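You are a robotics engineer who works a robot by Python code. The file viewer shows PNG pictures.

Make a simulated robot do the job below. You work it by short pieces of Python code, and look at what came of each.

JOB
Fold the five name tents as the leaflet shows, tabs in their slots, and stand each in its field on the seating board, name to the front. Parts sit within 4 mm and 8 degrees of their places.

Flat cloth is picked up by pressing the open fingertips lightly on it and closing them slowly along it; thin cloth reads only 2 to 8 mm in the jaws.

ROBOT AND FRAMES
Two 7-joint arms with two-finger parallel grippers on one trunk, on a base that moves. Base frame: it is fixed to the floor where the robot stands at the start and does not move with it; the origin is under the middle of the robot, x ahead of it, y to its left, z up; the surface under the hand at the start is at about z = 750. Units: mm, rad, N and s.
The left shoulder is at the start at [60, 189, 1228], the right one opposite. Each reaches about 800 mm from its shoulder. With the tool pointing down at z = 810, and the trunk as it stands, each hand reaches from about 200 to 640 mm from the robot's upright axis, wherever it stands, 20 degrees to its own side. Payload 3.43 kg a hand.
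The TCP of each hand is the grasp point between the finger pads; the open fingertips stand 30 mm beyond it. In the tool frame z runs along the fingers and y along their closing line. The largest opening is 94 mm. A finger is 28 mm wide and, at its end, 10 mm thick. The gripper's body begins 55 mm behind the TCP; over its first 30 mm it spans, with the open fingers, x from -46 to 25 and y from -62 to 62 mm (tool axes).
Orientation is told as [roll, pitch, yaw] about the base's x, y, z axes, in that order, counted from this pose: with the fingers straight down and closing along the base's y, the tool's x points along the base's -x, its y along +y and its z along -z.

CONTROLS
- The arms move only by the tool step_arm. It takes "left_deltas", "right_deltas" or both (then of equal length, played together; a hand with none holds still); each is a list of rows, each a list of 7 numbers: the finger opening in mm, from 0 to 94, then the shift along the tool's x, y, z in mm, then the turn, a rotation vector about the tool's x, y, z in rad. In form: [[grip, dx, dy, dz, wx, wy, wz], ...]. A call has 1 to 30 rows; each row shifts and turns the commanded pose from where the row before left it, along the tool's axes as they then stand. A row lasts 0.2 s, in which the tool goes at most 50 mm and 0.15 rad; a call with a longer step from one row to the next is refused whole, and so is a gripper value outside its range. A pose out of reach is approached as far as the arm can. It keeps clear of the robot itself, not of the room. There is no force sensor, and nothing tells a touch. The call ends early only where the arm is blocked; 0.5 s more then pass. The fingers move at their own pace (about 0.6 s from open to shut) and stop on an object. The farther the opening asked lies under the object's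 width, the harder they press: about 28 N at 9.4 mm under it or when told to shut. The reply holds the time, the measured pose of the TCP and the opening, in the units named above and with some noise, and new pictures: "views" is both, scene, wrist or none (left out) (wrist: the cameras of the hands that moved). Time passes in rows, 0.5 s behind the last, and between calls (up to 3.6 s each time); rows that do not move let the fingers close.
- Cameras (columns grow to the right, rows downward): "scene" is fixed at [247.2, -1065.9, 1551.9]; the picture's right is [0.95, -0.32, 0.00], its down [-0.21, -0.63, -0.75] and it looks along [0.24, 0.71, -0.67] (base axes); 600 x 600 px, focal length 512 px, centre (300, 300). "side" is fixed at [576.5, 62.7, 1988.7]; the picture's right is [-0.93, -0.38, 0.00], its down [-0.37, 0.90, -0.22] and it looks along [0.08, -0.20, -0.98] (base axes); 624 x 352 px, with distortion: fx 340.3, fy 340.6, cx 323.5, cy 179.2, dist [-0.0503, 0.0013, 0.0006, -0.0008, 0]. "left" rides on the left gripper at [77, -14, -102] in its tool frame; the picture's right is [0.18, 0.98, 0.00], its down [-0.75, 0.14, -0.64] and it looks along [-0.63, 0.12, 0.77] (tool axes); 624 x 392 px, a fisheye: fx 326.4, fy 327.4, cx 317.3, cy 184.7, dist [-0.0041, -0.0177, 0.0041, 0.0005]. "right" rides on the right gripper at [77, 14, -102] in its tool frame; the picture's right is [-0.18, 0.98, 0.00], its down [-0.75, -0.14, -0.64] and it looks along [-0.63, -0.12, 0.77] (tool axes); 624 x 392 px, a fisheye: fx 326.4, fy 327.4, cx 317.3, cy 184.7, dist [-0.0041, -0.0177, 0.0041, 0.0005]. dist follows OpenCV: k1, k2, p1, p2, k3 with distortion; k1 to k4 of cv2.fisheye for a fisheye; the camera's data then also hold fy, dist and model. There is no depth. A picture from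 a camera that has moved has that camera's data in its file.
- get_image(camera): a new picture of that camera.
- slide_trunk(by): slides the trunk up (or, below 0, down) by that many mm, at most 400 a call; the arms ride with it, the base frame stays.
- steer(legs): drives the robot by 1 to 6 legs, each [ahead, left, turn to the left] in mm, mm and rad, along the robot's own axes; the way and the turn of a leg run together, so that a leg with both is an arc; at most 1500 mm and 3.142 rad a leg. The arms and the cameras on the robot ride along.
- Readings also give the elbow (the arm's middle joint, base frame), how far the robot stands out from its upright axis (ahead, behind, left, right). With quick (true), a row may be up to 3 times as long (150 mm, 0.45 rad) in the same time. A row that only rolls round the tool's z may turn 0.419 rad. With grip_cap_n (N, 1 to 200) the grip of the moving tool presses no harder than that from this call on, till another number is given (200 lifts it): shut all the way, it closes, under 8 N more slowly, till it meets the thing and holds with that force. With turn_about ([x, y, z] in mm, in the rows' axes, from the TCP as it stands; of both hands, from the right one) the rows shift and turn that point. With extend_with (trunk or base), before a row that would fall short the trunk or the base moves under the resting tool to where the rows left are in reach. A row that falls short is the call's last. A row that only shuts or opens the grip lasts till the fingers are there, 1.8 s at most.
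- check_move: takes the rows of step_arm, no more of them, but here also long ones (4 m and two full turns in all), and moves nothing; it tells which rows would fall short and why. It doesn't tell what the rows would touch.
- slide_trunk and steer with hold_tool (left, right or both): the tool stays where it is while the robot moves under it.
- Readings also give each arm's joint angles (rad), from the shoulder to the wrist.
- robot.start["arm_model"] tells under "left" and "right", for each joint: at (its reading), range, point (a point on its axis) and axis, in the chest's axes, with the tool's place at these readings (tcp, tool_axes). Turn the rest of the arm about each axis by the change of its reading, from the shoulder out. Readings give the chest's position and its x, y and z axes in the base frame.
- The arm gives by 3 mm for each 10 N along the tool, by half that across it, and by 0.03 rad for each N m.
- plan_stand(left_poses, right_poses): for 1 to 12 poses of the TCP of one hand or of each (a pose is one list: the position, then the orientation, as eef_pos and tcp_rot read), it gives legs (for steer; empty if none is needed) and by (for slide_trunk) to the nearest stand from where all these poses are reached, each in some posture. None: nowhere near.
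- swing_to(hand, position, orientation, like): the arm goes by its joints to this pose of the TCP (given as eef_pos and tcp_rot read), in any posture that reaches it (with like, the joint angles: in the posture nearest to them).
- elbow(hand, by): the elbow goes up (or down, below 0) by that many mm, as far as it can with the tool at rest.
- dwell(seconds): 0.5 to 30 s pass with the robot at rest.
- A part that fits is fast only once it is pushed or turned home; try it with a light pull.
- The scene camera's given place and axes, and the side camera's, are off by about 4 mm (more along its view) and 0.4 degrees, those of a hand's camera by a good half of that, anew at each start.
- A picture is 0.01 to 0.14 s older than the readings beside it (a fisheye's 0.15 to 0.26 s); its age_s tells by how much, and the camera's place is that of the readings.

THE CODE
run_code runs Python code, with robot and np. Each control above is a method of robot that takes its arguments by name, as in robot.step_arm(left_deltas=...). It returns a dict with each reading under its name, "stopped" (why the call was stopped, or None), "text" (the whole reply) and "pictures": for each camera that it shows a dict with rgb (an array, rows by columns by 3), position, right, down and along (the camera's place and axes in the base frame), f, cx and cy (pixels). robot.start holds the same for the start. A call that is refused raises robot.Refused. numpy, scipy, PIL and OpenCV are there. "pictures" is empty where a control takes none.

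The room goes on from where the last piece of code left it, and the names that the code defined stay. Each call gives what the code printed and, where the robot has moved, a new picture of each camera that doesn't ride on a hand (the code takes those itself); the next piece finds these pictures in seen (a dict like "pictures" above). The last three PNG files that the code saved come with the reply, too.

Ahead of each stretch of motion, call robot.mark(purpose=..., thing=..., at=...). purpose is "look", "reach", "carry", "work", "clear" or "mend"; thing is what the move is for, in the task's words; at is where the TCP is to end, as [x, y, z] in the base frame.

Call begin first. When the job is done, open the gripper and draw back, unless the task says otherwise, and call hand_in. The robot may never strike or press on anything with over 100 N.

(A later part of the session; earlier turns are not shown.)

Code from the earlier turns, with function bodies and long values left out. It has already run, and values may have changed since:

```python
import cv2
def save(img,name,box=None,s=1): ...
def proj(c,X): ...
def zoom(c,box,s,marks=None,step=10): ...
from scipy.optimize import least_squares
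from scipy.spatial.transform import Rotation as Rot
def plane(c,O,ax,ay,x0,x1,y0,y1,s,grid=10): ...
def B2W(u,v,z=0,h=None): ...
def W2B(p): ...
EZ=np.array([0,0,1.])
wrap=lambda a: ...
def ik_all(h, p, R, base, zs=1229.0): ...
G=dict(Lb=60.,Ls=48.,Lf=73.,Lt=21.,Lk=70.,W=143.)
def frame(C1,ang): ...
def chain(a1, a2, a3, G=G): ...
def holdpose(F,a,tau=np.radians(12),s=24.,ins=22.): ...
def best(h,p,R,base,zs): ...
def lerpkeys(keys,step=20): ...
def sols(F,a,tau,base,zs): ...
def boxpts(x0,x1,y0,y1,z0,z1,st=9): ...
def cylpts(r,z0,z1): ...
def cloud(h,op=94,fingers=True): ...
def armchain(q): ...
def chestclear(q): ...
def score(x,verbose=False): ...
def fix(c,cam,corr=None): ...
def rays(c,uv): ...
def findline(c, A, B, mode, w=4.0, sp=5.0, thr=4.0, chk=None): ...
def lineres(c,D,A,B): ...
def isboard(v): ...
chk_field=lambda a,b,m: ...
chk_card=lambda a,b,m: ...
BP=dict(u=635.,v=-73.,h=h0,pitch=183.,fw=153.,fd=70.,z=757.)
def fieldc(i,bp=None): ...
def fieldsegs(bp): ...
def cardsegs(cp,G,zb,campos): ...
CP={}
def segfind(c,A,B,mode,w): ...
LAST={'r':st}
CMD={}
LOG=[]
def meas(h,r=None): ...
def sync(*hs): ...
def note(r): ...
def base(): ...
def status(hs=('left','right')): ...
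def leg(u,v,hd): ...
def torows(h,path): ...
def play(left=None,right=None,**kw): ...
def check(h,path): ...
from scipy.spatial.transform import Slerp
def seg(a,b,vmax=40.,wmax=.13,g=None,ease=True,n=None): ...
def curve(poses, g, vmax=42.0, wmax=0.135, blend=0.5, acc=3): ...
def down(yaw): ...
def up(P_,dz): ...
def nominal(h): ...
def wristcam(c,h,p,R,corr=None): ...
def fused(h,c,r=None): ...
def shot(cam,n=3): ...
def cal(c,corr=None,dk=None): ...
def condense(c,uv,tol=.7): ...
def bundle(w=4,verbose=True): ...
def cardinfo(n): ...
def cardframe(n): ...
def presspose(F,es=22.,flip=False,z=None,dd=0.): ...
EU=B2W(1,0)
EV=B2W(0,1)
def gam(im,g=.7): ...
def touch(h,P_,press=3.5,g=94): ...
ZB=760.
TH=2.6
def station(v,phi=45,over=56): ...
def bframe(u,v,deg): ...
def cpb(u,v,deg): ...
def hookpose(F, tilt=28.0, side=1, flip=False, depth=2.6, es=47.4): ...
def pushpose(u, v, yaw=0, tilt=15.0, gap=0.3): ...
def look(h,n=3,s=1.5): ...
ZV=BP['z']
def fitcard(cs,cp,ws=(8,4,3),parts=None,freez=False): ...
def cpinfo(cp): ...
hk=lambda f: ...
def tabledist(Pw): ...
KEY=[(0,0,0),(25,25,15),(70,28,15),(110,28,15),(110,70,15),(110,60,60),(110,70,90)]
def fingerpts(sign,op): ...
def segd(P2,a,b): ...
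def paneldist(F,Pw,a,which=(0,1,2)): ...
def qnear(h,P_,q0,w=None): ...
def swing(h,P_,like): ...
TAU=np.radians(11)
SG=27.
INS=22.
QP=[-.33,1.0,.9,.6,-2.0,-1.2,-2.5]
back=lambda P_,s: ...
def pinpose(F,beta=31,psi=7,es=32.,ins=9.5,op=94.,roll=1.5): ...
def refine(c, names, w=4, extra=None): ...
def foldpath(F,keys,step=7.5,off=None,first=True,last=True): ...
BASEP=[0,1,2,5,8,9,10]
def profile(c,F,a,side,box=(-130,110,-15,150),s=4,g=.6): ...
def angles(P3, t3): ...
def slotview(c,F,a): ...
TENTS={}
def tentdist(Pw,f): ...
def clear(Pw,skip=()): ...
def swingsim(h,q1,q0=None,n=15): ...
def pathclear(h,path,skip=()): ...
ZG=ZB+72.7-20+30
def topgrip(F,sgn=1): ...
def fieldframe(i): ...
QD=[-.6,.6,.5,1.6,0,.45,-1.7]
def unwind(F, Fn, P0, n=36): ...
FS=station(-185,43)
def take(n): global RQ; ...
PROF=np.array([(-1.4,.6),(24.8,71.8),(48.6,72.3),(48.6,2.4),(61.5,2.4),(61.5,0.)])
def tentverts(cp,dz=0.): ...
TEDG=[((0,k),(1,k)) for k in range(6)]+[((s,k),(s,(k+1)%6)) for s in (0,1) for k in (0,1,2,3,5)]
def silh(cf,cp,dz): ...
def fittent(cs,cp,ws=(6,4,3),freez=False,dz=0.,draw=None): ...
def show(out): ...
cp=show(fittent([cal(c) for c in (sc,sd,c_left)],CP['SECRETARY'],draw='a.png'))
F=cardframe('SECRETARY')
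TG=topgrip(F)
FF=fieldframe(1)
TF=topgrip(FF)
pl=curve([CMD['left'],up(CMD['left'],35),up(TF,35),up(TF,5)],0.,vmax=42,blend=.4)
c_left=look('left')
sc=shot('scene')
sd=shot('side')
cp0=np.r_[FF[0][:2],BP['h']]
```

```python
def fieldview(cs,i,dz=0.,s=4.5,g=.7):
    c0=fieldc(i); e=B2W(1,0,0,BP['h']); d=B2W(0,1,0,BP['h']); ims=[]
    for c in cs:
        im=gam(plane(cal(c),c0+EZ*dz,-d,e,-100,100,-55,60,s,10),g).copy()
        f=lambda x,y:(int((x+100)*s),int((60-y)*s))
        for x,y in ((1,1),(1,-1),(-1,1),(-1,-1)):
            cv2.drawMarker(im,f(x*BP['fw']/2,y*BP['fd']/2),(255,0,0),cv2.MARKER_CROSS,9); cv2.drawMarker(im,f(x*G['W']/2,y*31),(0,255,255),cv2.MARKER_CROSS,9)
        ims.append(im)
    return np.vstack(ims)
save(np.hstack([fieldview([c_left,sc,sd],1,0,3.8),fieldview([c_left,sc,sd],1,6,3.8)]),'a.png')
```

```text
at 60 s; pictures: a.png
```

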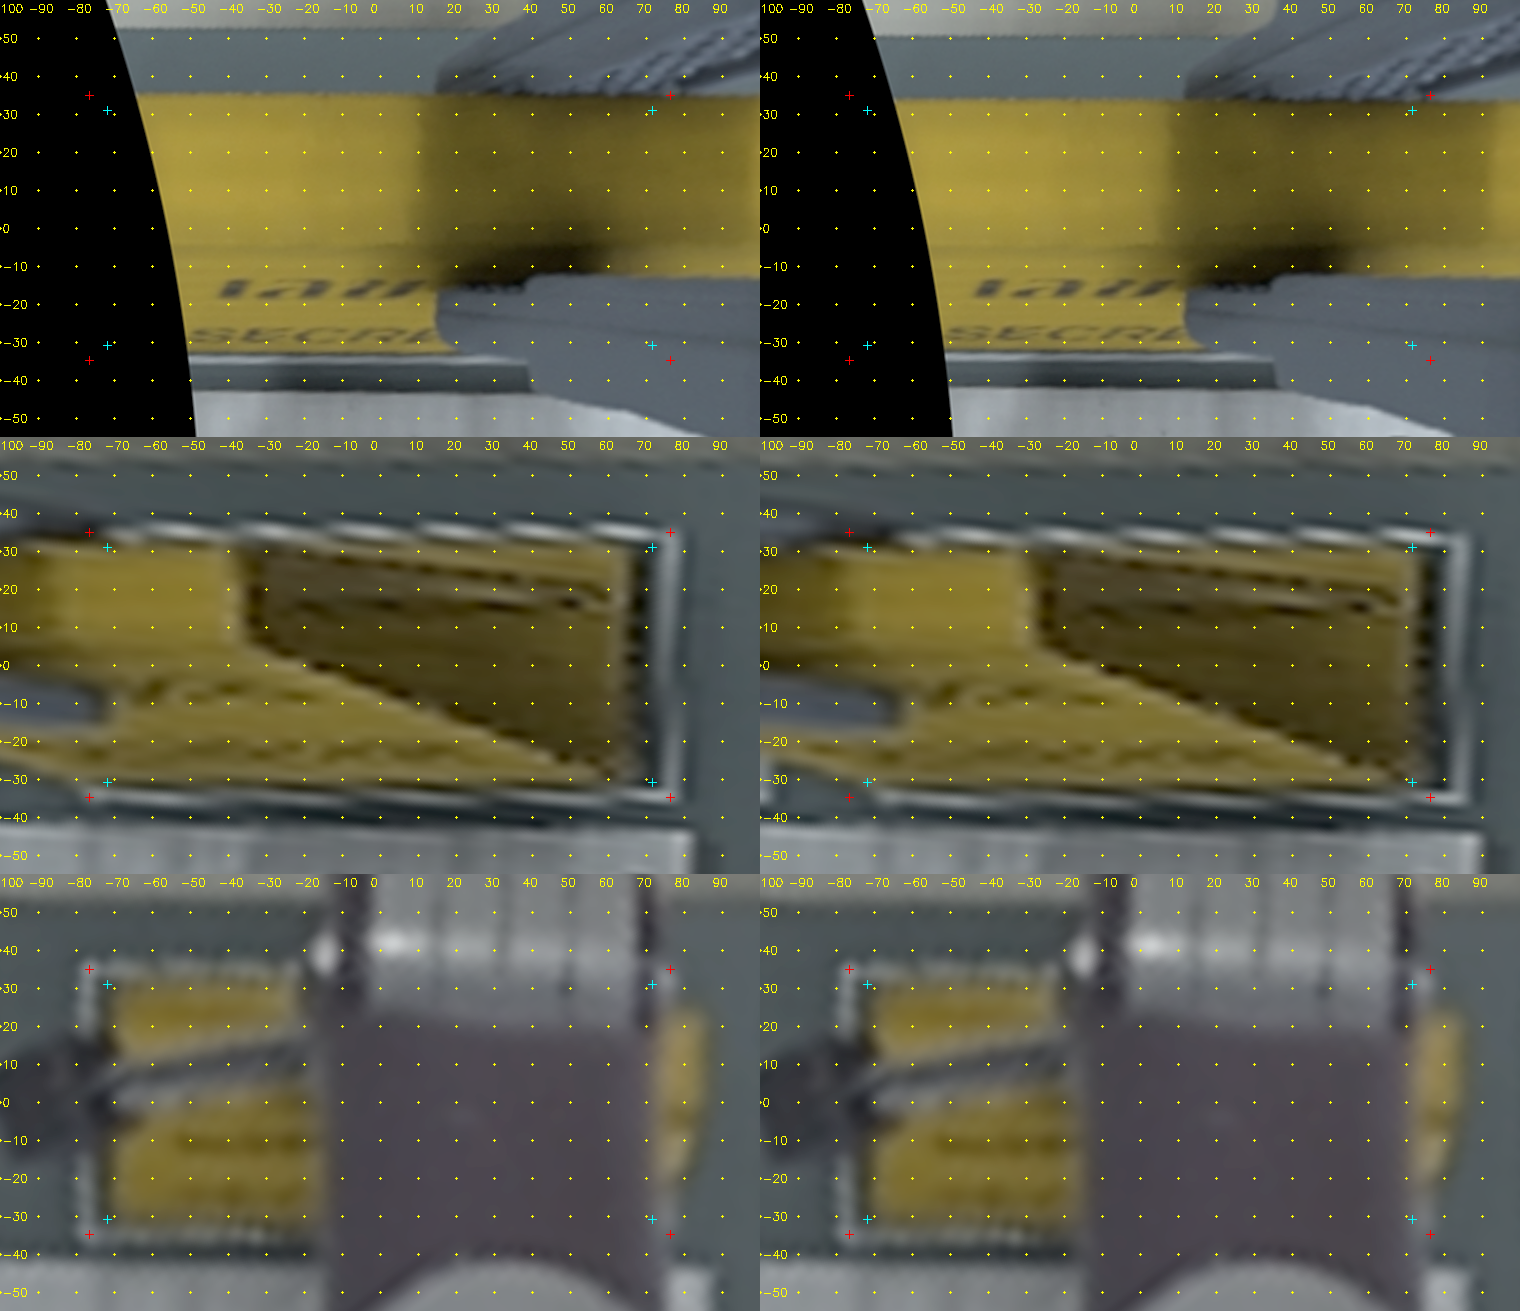

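```python
P1=(TF[0]+1.3*EU+1.2*EV-.3*EZ,TF[1])
play(left=seg(CMD['left'],P1,n=3,g=0.))
robot.mark(purpose='clear',thing='SECRETARY tent in its field',at=up(P1,60)[0].tolist())
play(left=[P1+(46.,)],grip_cap_n=200)
TENTS['SECRETARY']=FF
# CHAIR: ways of leading it to the edge
CH=cardframe('CHAIR'); print(cardinfo('CHAIR'))
way=[CH,bframe(470,-85,182),bframe(430,-120,205),bframe(415,-170,250),bframe(385,-185,292),FS]
for side in (1,-1):
    for flip in (False,True):
        print(side,flip)
        for f in way:
            o=ik_all('left',*hookpose(f,24,side,flip),base(),1155); o=o[np.abs(o[:,4])<1.9]
            print('   ',np.round(o[o[:,7].argmax()],2) if len(o) else None)
```

```text
(array([570.1, -79.8]), np.float64(177.7))
1 False
    [-0.57  0.77  0.89  1.14  1.55 -0.23  2.14  0.77]
    [-0.79  0.6   1.05  1.32 -1.86  0.34 -0.42  0.61]
    [-0.99  1.04  0.29  1.64 -1.27  0.44 -0.42  0.52]
    None
    None
    None
1 True
    [-0.57  0.88  0.64  1.34  1.26 -0.24 -0.7   1.02]
    [-0.79  0.78  0.7   1.59  1.02 -0.38 -0.15  0.96]
    [-0.99  1.04  0.29  1.64  1.88 -0.44 -0.42  0.74]
    None
    None
    None
-1 False
    None
    [-0.5   1.17  0.22  1.33  0.33  0.8   0.33  0.16]
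    [-0.6   1.21  0.06  1.56  0.67  0.62  0.49  0.34]
    [-0.71  1.11  0.25  1.47 -1.89 -0.4  -2.34  0.66]
    [-0.83  0.8   0.83  1.16 -1.14 -0.13 -2.27  0.73]
    [-0.97  0.63  1.11  1.05  1.12 -0.13  2.28  0.54]
-1 True
    None
    [-0.5   1.17  0.22  1.33  0.33  0.8  -2.82  0.16]
    [-0.6   1.21  0.06  1.56  0.67  0.62 -2.65  0.34]
    [-0.71  1.11  0.25  1.47 -1.89 -0.4   0.8   0.7 ]
    [-0.83  0.92  0.57  1.37 -0.76 -0.17  0.49  1.02]
    [-0.97  0.84  0.66  1.43  0.53 -0.22 -0.26  0.99]
at 61 s; pictures: scene, side
```

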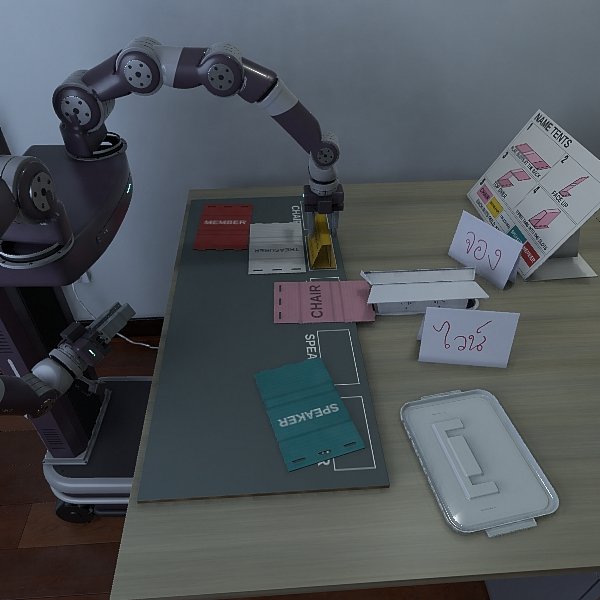

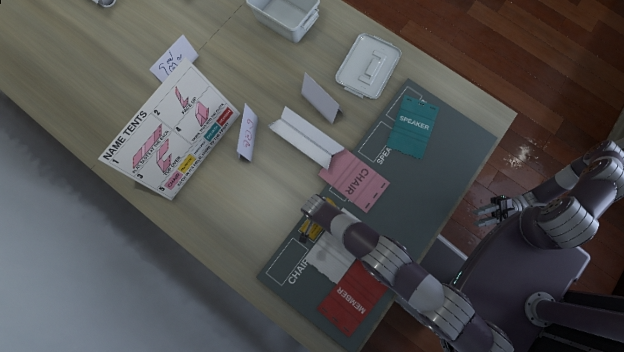

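```python
def poly(f,tent=False):
    C1,e,d=f; a=G['Lb']; b=-2 if tent else -168; w=G['W']/2
    return W2B(np.array([C1+a*e+w*d,C1+a*e-w*d,C1+b*e-w*d,C1+b*e+w*d]))[:,:2]
def polydist(A,B):
    def dense(P_): return np.vstack([np.linspace(P_[i],P_[(i+1)%4],25) for i in range(4)])
    return -max(max(cv2.pointPolygonTest(np.float32(B),tuple(map(float,p)),True) for p in dense(A)),max(cv2.pointPolygonTest(np.float32(A),tuple(map(float,p)),True) for p in dense(B)))
def pose2card(P_,tilt,side,flip,es):
    p,R=P_[:2]; xu=-R[:,0] if flip else R[:,0]; cp=p-14*xu+30*R[:,2]; e=-side*R[:,2]*[1,1,0]; e/=np.linalg.norm(e); c=cp-es*e
    return frame([c[0],c[1],ZB+TH/2],np.arctan2(e[1],e[0]))
sc=shot('scene'); sd=shot('side')
CP['TREASURER']=show(fitcard([cal(c) for c in (sc,sd,c_left)],cpb(521,92,-90),ws=(6,4,3)))
CP['MEMBER']=show(fitcard([cal(c) for c in (sc,sd)],cpb(380,307,86),ws=(6,4,3)))
FLAT=['CHAIR','TREASURER','MEMBER','SPEAKER']
def cardclear(path,name,args):
    for n in FLAT+list(TENTS):
        if n==name: continue
        B=poly(TENTS[n],True) if n in TENTS else poly(cardframe(n))
        print('  ',n,round(min(polydist(poly(pose2card(P_,*args)),B) for P_ in path)),end='')
    print('  lowest base corner u',round(min(poly(pose2card(P_,*args),True)[:,0].min() for P_ in path)))
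HA=(40,1,True,47.8)
hk=lambda f:hookpose(f,HA[0],HA[1],HA[2],depth=3.0,es=HA[3])
FS=station(-185,43)
way=[CH,bframe(490,-88,182),bframe(420,-125,205),bframe(378,-175,245),bframe(355,-195,285),FS]
drag=curve([hk(f) for f in way],76,vmax=22,wmax=.12); print(len(drag)); cardclear(drag,'CHAIR',HA)
HK=hk(CH)
app=curve([CMD['right'],up(HK,70),up(HK,12)],(30,76)); print(len(app),pathclear('right',app))
print(check('right',app[1::2]+[HK+(76,)]+drag[1::2]))
q=LAST['r']['right_joint angles']
for P_ in app[1::3]+drag[::4]: q=qnear('right',P_[:2],q); print(np.round(q,2))
```

```text
([521.6, 91.3], -90.3) (24, 1.24, 0.0)
([382.6, 307.8], 86.6) (19, 0.89, 0.0)
26
   TREASURER 8   MEMBER 115   SPEAKER 50   SECRETARY 40  lowest base corner u 283
15 [69. 63. 54. 45. 37. 32. 34. 39. 49. 63. 71. 70. 52. 25. 12.]
right hand would fall short: row 4, 5, 6, 7, 8, 9, 10, 11, 12, 13, 14 (row 4: the arm would meet the robot's body; short by 57.0 mm and 0.244 rad; another posture of the arm reaches the last pose; with extend_with the robot looks for a place from which the rows are in reach)
[ 1.67  1.52  0.51  1.84 -2.47 -1.08 -0.81  0.4 ]
[ 1.06  1.45  0.7   2.   -1.53 -1.41 -1.22  0.56]
[-0.29  0.9   1.06  1.92 -0.11 -1.91 -0.15  0.1 ]
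[-0.53  0.72  0.73  1.97  0.29 -1.15  0.1   0.59]
[-0.55  0.86  0.58  1.69  0.53 -0.7   0.    0.87]
[-0.55  0.91  0.65  1.61  0.5  -0.73  0.03  0.95]
[-0.59  0.8   0.87  1.76  0.36 -0.96  0.15  0.79]
[-0.09  0.76  1.05  1.86 -0.31 -1.19 -0.24  0.61]
[ 0.42  0.77  0.93  1.79 -1.08 -0.81 -0.49  0.73]
[ 0.48  0.92  0.63  1.73 -1.82 -0.65 -0.21  0.83]
[ 0.38  1.    0.52  1.55 -2.41 -0.75  0.07  0.45]
[ 0.2   1.1   0.37  1.49 -2.69 -0.85  0.12  0.17]
at 61 s; pictures: scene, side
```

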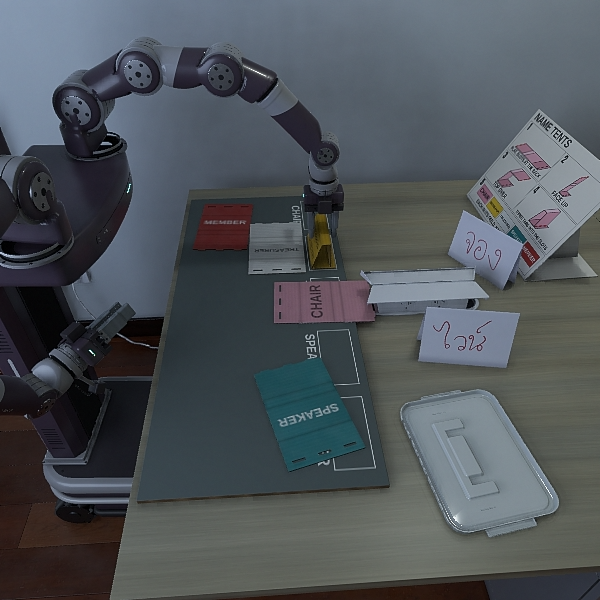

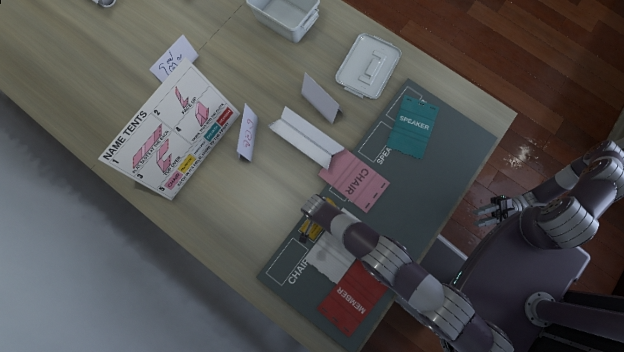

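```python
way=[CH,bframe(490,-92,182),bframe(418,-135,205),bframe(376,-185,245),bframe(355,-200,285),FS]
drag=curve([hk(f) for f in way],76,vmax=22,wmax=.12); print(len(drag)); cardclear(drag,'CHAIR',HA)
mid=hk(bframe(400,-225,222)); mid=(B2W(385,-225,880),mid[1])
app=curve([CMD['right'],mid,up(HK,50),up(HK,12)],(30,76)); print(len(app),pathclear('right',app))
print(check('right',app[1::2]+[HK+(76,)]+drag[1::2]))
pl=curve([CMD['left'],up(CMD['left'],70),(B2W(500,110,930),down(-70))],(46,94)); pl=[(p,R,46. if i<3 else 94.) for i,(p,R,g) in enumerate(pl)]
print(check('left',pl),pathclear('left',pl))
```

```text
27
   TREASURER 18   MEMBER 125   SPEAKER 45   SECRETARY 47  lowest base corner u 283
17 [69. 65. 61. 58. 60. 67. 78. 84. 86. 85. 79. 72. 65. 59. 49. 25. 12.]
every row is in reach
every row is in reach [ 0. 19. 50. 57. 62. 72. 80.]
at 61 s; pictures: scene, side
```

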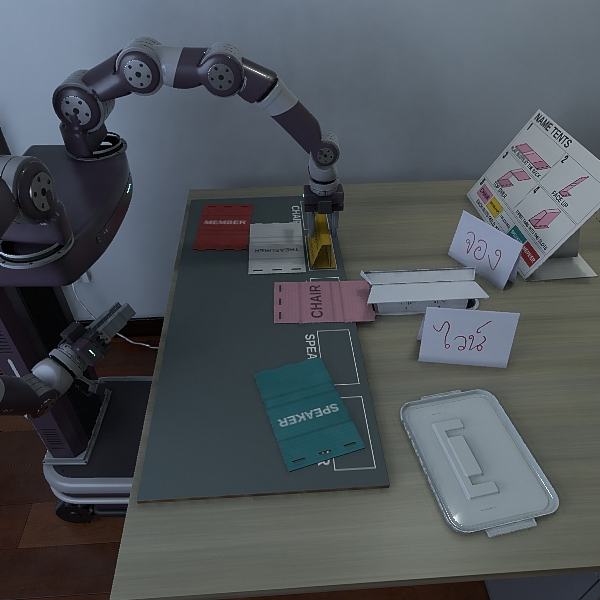

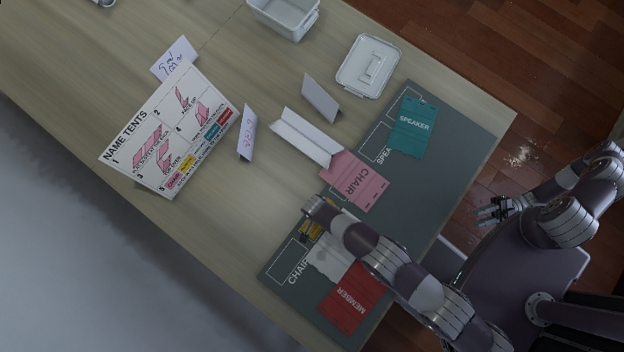

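```python
robot.mark(purpose='reach',thing='CHAIR card, by its outer slots',at=HK[0].tolist())
play(pl,app); status()
c_right=look('right'); c_left=look('left'); sc=shot('scene'); sd=shot('side')
show(fitcard([cal(c_right)],CP['CHAIR'],parts=BASEP)); show(fitcard([cal(sc)],CP['CHAIR'])); print(cardinfo('CHAIR'))
refine(c_left,['TREASURER'])
save(fieldview([c_left,sc,sd],1,0,4),'a.png')
```

```text
left uvz [499.9 109.4 931.7] dev [-0.1 -0.6  1.7] rot dev [ 2.  1. -2.] w 93.9 q [-0.07  0.42  0.59  1.63 -0.01  0.49 -1.09]
right uvz [513.2 -77.9 804.1] dev [-0.6 -0.4  0.5] rot dev [5. 1. 1.] w 75.8 q [-0.54  1.08  0.26  1.87  0.48 -0.76  0.06]
t 65.8 base [ 53. -28.] -3.5 chest z 1158.6
right tool-cmd [-0.1 -0.6  0.7] [5. 1. 0.]
left tool-cmd [-0.3 -0.1  1. ] [ 2. -1. -2.]
([571.7, -80.7], 177.6) (7, 0.99, 0.0)
([569.9, -79.4], 177.9) (8, 0.15, 0.0)
(array([570.1, -79.8]), np.float64(177.7))
refine 14 [ 0.9 -0.1 -0.9] [-1.3 -1.  -1.3] 0.95
at 66 s; pictures: scene, side, right.png, left.png, a.png
```

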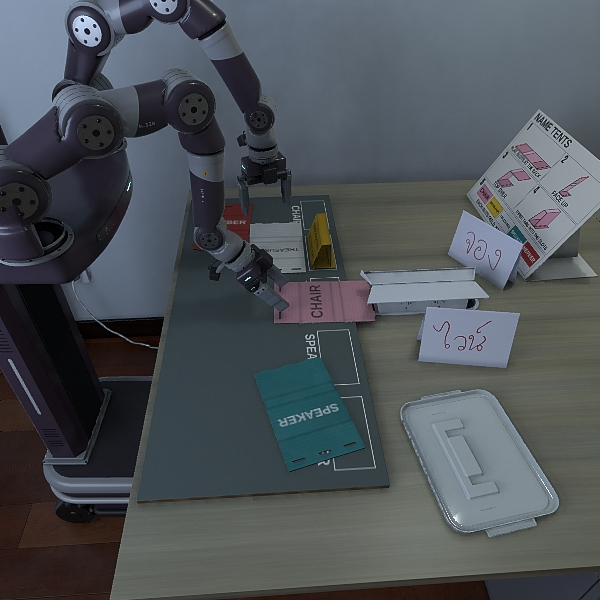

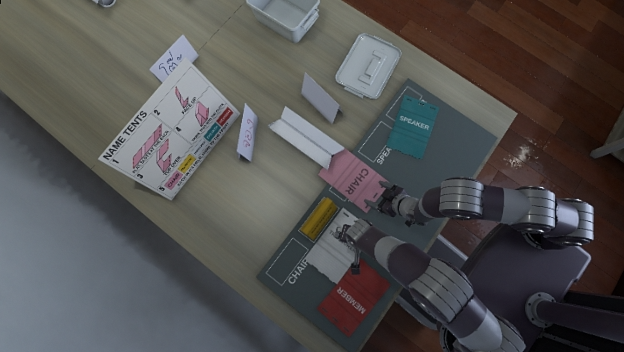

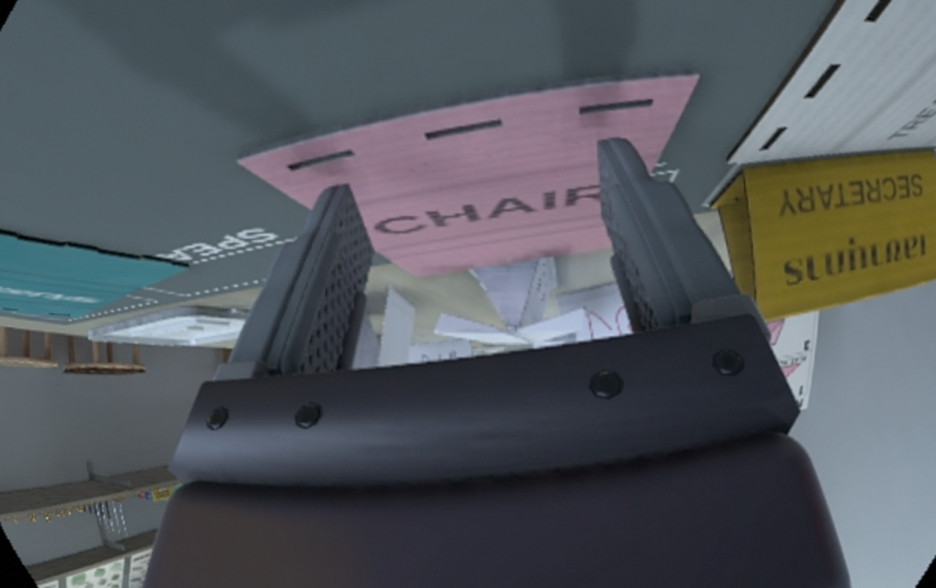

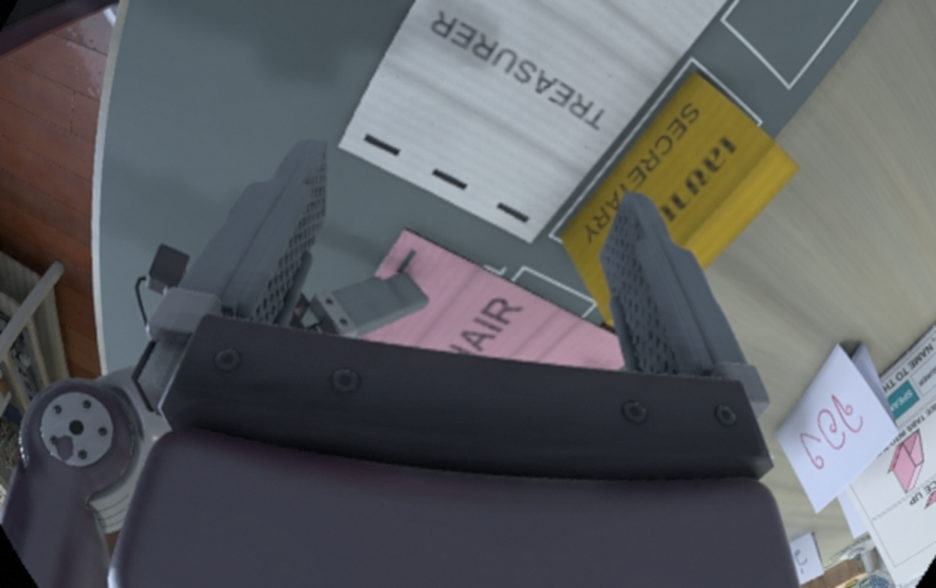

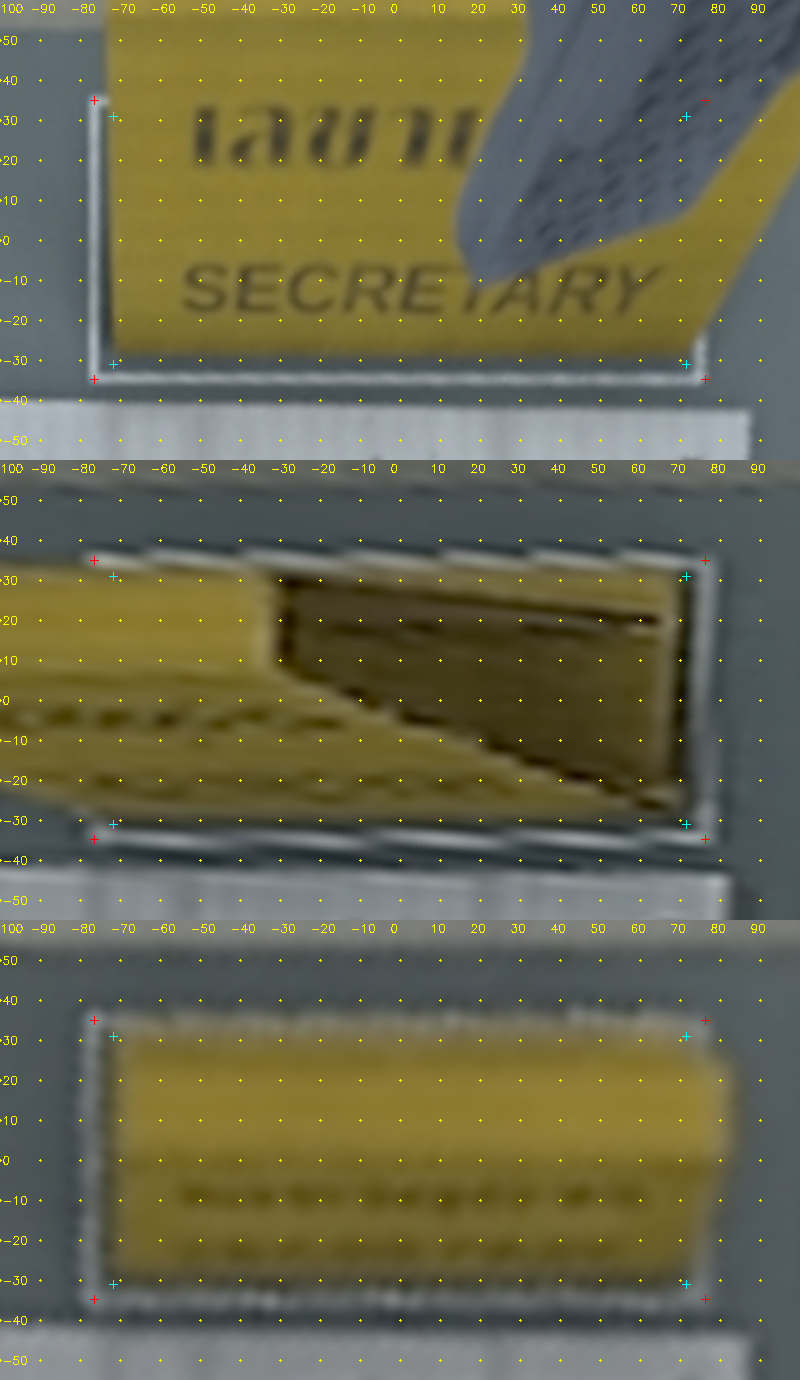

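```python
for r in LOG[-5:-1]: print(r['time'],np.round(W2B(np.array(r['left_eef_pos'])),1),r['left_width'])
print('cmd',np.round(W2B(P1[0]),1))
CHf=bframe(570.6,-80.1,177.7); HK=hk(CHf)
cr=cal(c_right); dev=cr['tp'][0]-CMD['right'][0]
play(right=seg(CMD['right'],HK,vmax=5,g=76)); status(['right']); c0=look('right',s=0)
robot.mark(purpose='work',thing='lead CHAIR to the front edge, slots at the back',at=hk(FS)[0].tolist())
drag=curve([HK]+[hk(f) for f in way[1:]],76,vmax=22,wmax=.12)
play(right=drag[:9]); status(['right']); c1=look('right',s=0)
save(gam(np.vstack([zoom(c,(150,50,490,150),4) for c in (c0,c1)]),.8),'a.png')
```

```text
56.4 [ 366.2 -211.2  843.5] 31.3
59.7 [637.2 114.  848.5] 31.3
60.6 [639.4 116.2 842.8] 31.3
61.2 [639.1 117.1 842.3] 46.2
cmd [639.8 115.7 842.4]
right uvz [515.6 -77.5 793.1] dev [1.3 0.3 1.5] rot dev [ 3. -4.  2.] w 75.8 q [-0.54  1.12  0.27  1.83  0.48 -0.77  0.06]
t 67.0 base [ 53. -28.] -3.5 chest z 1159.0
right tool-cmd [ 1.3 -0.2  2.5] [ 3. -4.  1.]
right uvz [ 371.5 -155.9  793.6] dev [0.5 0.3 2. ] rot dev [ 5. -9. -0.] w 75.9 q [-0.13  1.13  0.55  2.17 -0.23 -1.39 -0.24]
t 69.2 base [ 53. -28.] -3.5 chest z 1159.4
right tool-cmd [ 0.1 -0.1  1.5] [ 4. -8. -1.]
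at 69 s; pictures: scene, side, a.png
```

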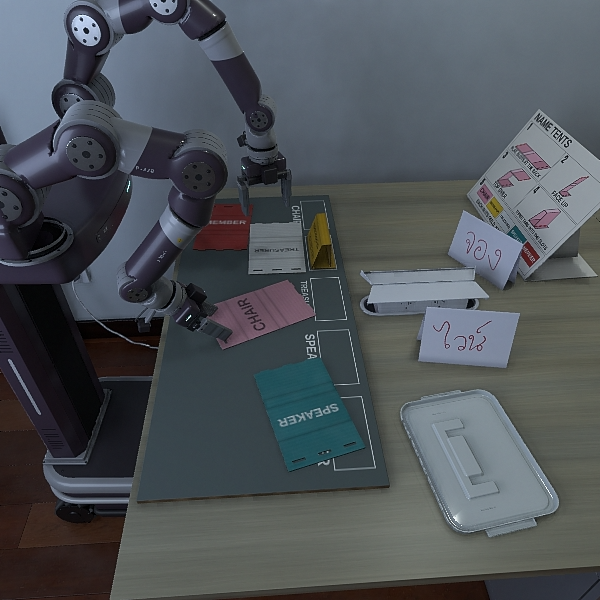

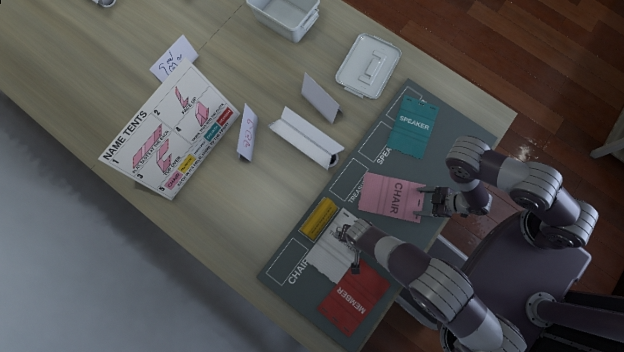

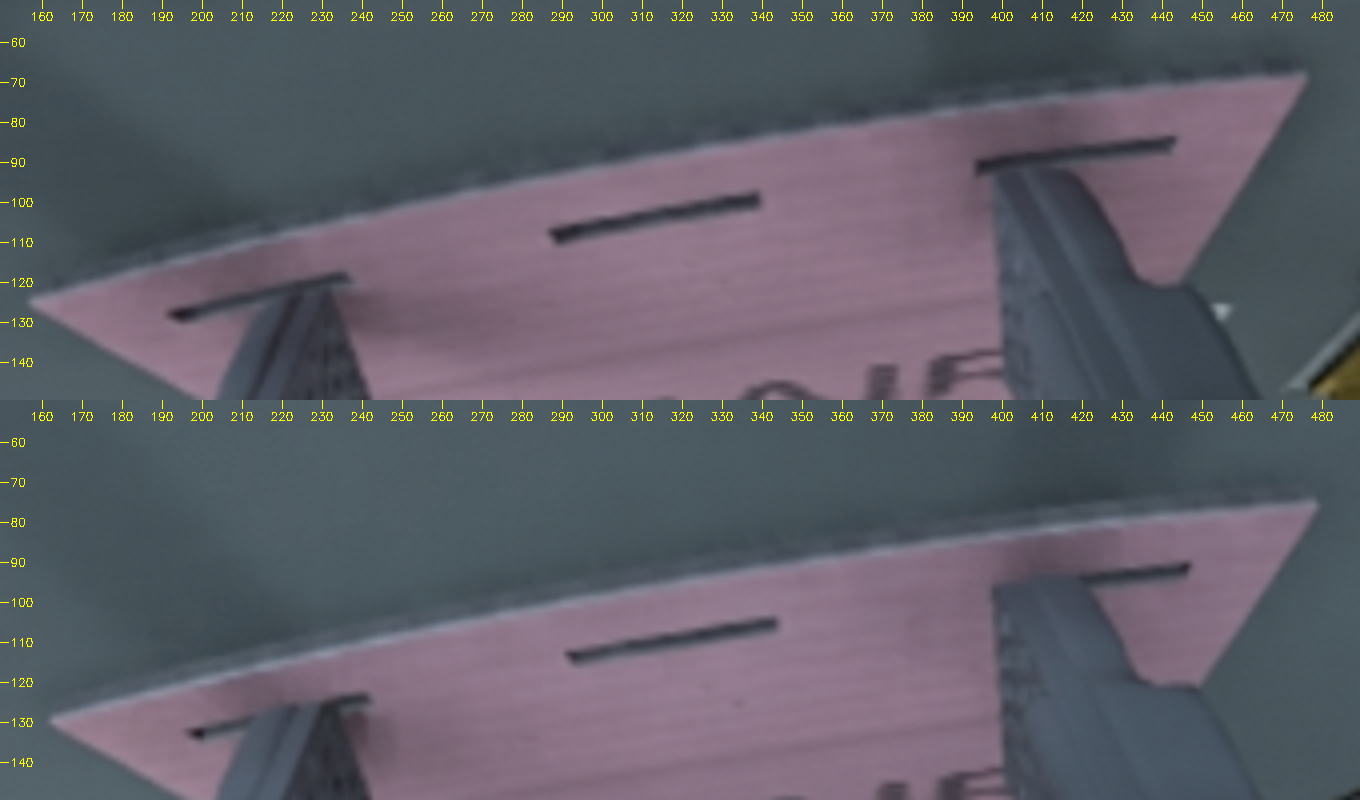

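```python
play(right=drag[9:]); status(['right']); c_right=look('right'); sc=shot('scene'); sd=shot('side')
cp0=cpb(*W2B(FS[0])[:2],-43)
show(fitcard([cal(c_right)],cp0,parts=BASEP)); CP['CHAIR']=show(fitcard([cal(sc),cal(sd)],cp0)); print(np.round(W2B(FS[0]),1))
```

```text
right uvz [ 382.1 -226.5  793.7] dev [ 1.1 -3.   2.1] rot dev [ 1. -1. -4.] w 75.8 q [ 0.19  1.3  -0.02  1.72 -2.7  -0.83  0.09]
t 73.0 base [ 53. -28.] -3.5 chest z 1159.4
right tool-cmd [ 0.9 -2.9  3. ] [ 1. -1. -4.]
([341.7, -184.7], -49.8) (7, 0.78, 0.0)
([344.6, -186.8], -49.7) (18, 0.52, 0.0)
[ 339.7 -185.   761.3]
at 73 s; pictures: scene, side, right.png
```

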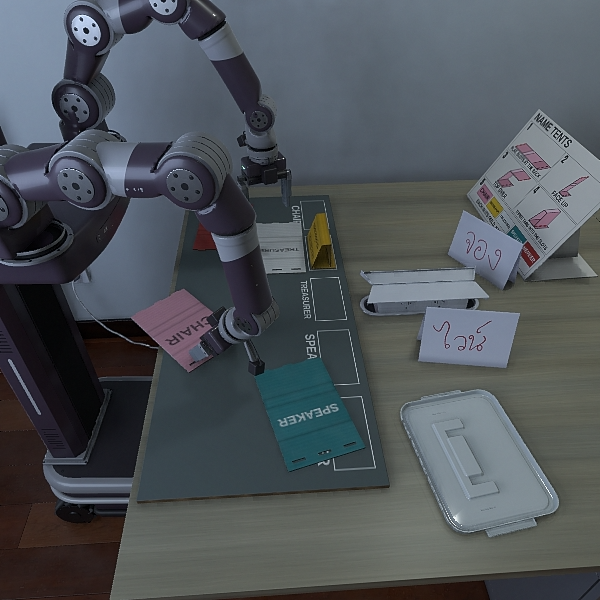

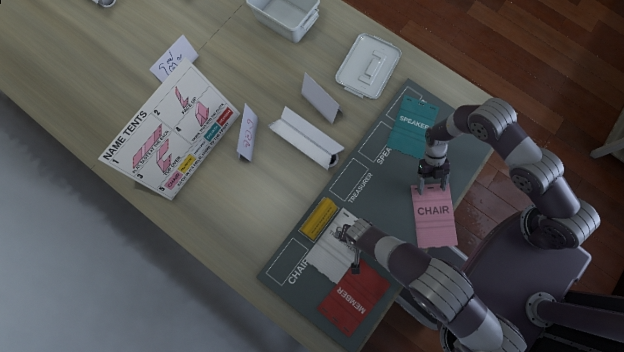

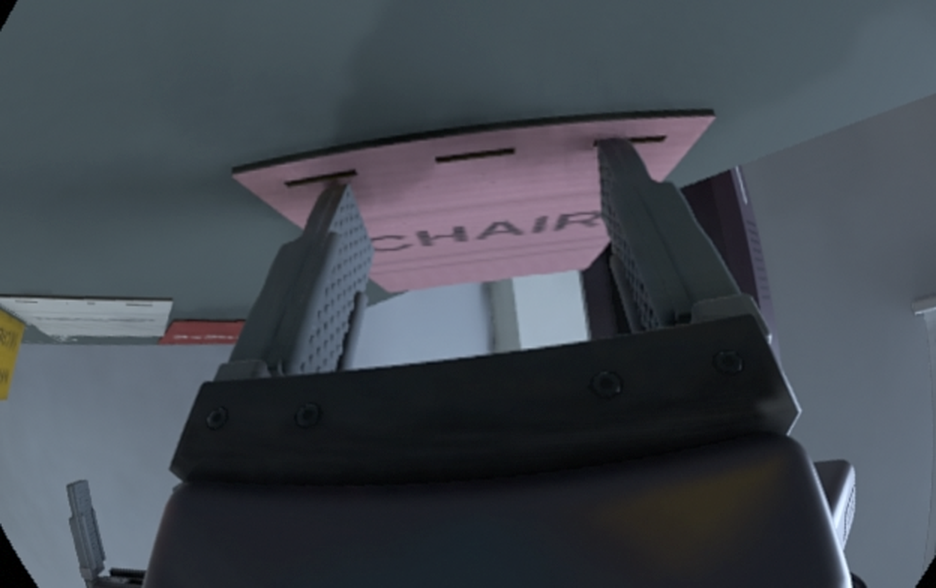

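```python
F=cardframe('CHAIR'); HP=holdpose(F,(0,0,0),TAU,SG,INS); PP=pinpose(F)
zs=LAST['r']['chest position'][2]
print(np.round(W2B(HP[0])),[round(tabledist(cloud('right',16)@R.T+p)) for p,R in (HP,back(HP,36))],'COM',W2B(F[0]-52*F[1])[0]-272)
for P_ in (back(HP,36),HP,holdpose(F,(110,70,90),TAU,SG,INS)): print(np.round(best('right',*P_,base(),zs),2))
print(np.round(best('left',*PP,base(),zs),2))
def toholder(F,g0=76.):
    HP=holdpose(F,(0,0,0),TAU,SG,INS); A=up(CMD['right'],45); B=up(back(HP,38),95)
    Rm=Slerp([0,1],Rot.from_matrix([A[1],B[1]]))(.5).as_matrix(); M=((A[0]+B[0])/2-45*EV+40*EZ,Rm)
    p=curve([CMD['right'],A,M,B],g0,blend=.4); return [(a,b,g0 if i<2 else 30.) for i,(a,b,g) in enumerate(p)]
pr_=toholder(F); print(len(pr_),pathclear('right',pr_))
fold=[holdpose(F,a,TAU,SG,INS)+(0,) for a in lerpkeys(KEY,20)[1:]]
print(check('right',pr_[1::2]+[pr_[-1],back(HP,38)+(30,),HP+(30,)]+fold))
q=LAST['r']['right_joint angles']
for P_ in pr_[1::3]: o=ik_all('right',*P_[:2],base(),zs); print(np.round(o[o[:,7].argmax()],2) if len(o) else None)
```

```text
[ 208. -148.  761.] [20, 43] COM 39.000450256494105
[ 1.87  2.    0.05  1.79 -2.75 -0.91 -1.82  0.12]
[ 1.75  2.07  0.03  1.85 -2.55 -0.86 -1.98  0.31]
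[ 1.19  1.54  0.25  1.91 -1.8  -1.2   2.59  0.41]
[-0.38  1.61  0.2   0.63 -2.13 -1.33 -2.48  0.52]
16 [13. 38. 50. 55. 61. 67. 74. 82. 83. 80. 78. 79. 81. 85. 84. 84.]
every row is in reach
[ 0.19  1.07  0.21  1.69 -2.7  -0.85  0.09  0.16]
[ 0.43  0.77  0.49  1.92 -2.26 -0.67 -0.64  0.6 ]
[ 0.78  0.5   0.93  1.85 -2.1  -0.79 -1.21  0.71]
[ 1.17  0.75  0.97  1.88 -2.09 -0.87 -1.77  0.69]
[ 1.68  1.5   0.33  2.11 -2.45 -0.77 -2.    0.41]
at 73 s; pictures: scene, side
```

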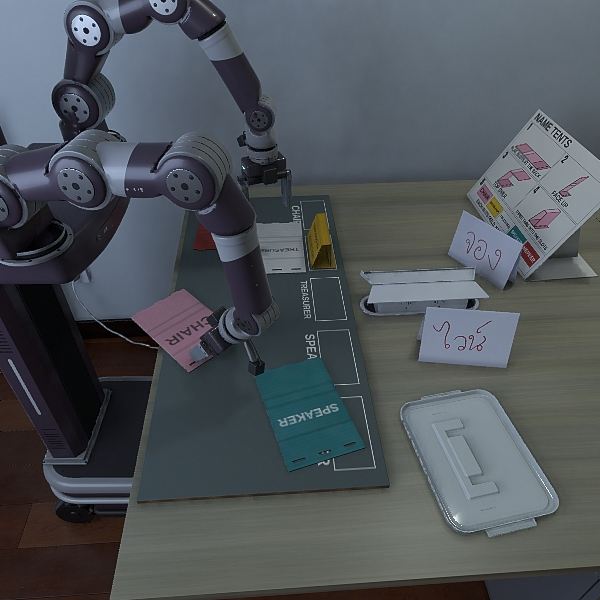

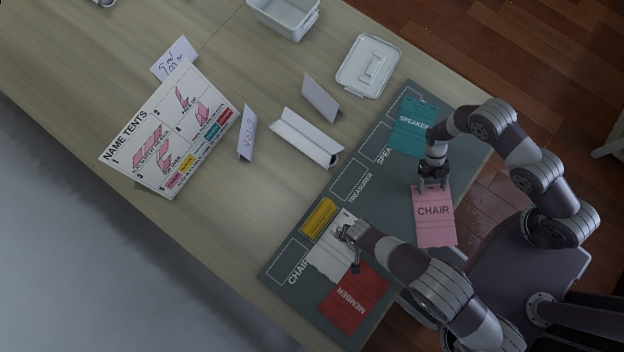

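```python
robot.mark(purpose='reach',thing='back panel of CHAIR, at its side edge',at=HP[0].tolist())
play(right=pr_)
robot.mark(purpose='reach',thing='base panel of CHAIR, to hold it down',at=PP[0].tolist())
print(swingsim('left',qnear('left',up(PP,60),QP)).T)
swing('left',up(PP,60),QP); status()
c_left=look('left'); sc=shot('scene'); sd=shot('side')
for c in (c_left,sc,sd): show(fitcard([cal(c)],CP['CHAIR']))
CP['CHAIR']=show(fitcard([cal(c) for c in (c_left,sc,sd)],CP['CHAIR']))
```

```text
[[ 497.  545.  589.  629.  660.  680.  689.  687.  672.  648.  616.  578.  538.  497.  460.]
 [ 109.  105.   90.   66.   34.   -4.  -46.  -88. -128. -161. -188. -204. -210. -206. -192.]
 [ 933.  926.  922.  923.  924.  927.  929.  929.  926.  920.  910.  898.  883.  867.  851.]
 [ 903.  886.  875.  869.  867.  868.  871.  874.  875.  874.  870.  863.  852.  839.  822.]
 [  85.   71.   66.   38.   34.   40.   69.   88.  102.  111.  110.  103.   92.   79.   62.]]
left swing clearance 34.0 [-0.38  1.26  0.62  0.49 -2.14 -1.37 -2.42  0.46]
left uvz [ 462.  -191.8  851.9] dev [-1.   0.4  0.5] rot dev [-2. -1. -1.] w 93.9 q [-0.38  1.24  0.62  0.52 -2.14 -1.37 -2.43]
right uvz [ 182.8 -179.4  856.1] dev [-1.2 -1.9 -0.2] rot dev [-2.  5. -3.] w 29.6 q [ 1.88  1.5   0.46  1.97 -2.72 -0.83 -1.86]
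t 80.4 base [ 53. -28.] -3.5 chest z 1155.2
left tool-cmd [ 0.4  0.3 -0.2] [-1. -0. -0.]
([344.1, -185.9], -49.2) (9, 1.1, 0.0)
([344.5, -186.4], -49.5) (11, 0.26, 0.0)
([345.2, -186.3], -50.1) (8, 0.3, 0.0)
([344.2, -186.0], -49.2) (28, 0.8, 0.0)
at 80 s; pictures: scene, side, left.png
```

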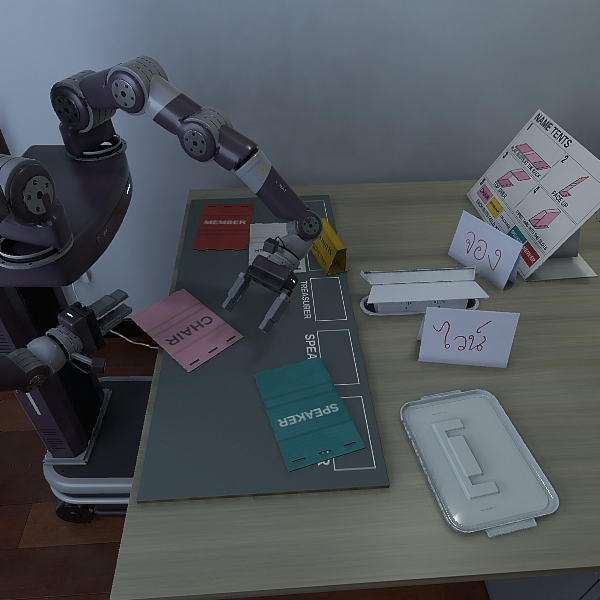

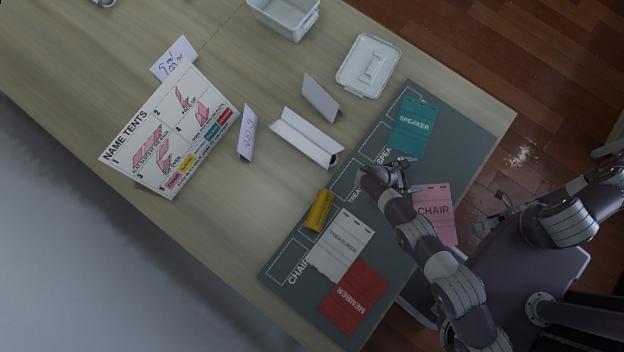

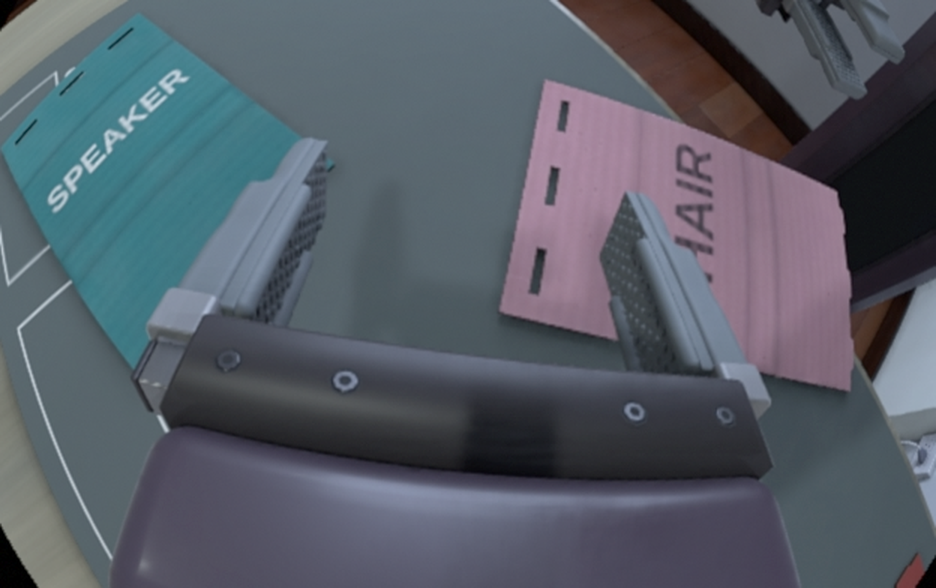

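```python
save(np.hstack([gam(zoom(sc,(290,195,370,285),9),.7),gam(zoom(sd,(285,170,365,260),9),.7)]),'a.png')
save(fieldview([sc,sd],1,0,4),'b.png')
print([ (r['time'],np.round(r['left_joint angles'],2).tolist()) for r in LOG[-2:]])
print(LAST['r']['text'])
```

```text
[(77.1, [-0.06, 0.41, 0.62, 1.61, -0.0, 0.5, -1.09]), (80.4, [-0.38, 1.24, 0.62, 0.52, -2.14, -1.37, -2.43])]
time: 80.4
left_eef_pos: [398.6, -302.2, 851.9]
left_tcp_rot: [-0.054, 1.03, 0.523]
left_width: 93.9
left_joint angles: [-0.38, 1.241, 0.618, 0.517, -2.143, -1.368, -2.429]
left_elbow: [379.9, -67.6, 1129.0]
right_eef_pos: [131.6, -219.8, 856.1]
right_tcp_rot: [-1.566, -0.002, 2.208]
right_width: 29.6
right_joint angles: [1.881, 1.499, 0.459, 1.967, -2.719, -0.829, -1.864]
right_elbow: [-129.8, -475.4, 1075.9]
trunk travel left (down, up): [-728.0, 262.0]
robot x, y, heading: [44.1, -40.9, -0.317]
stands out: [589.0, 240.0, 272.0, 544.0]
chest position: [41.9, -43.0, 1155.2]
chest axes: [[0.9506, -0.3104, -0.0007], [0.3104, 0.9506, 0.0015], [0.0003, -0.0016, 1.0]]
at 80 s; pictures: a.png, b.png
```

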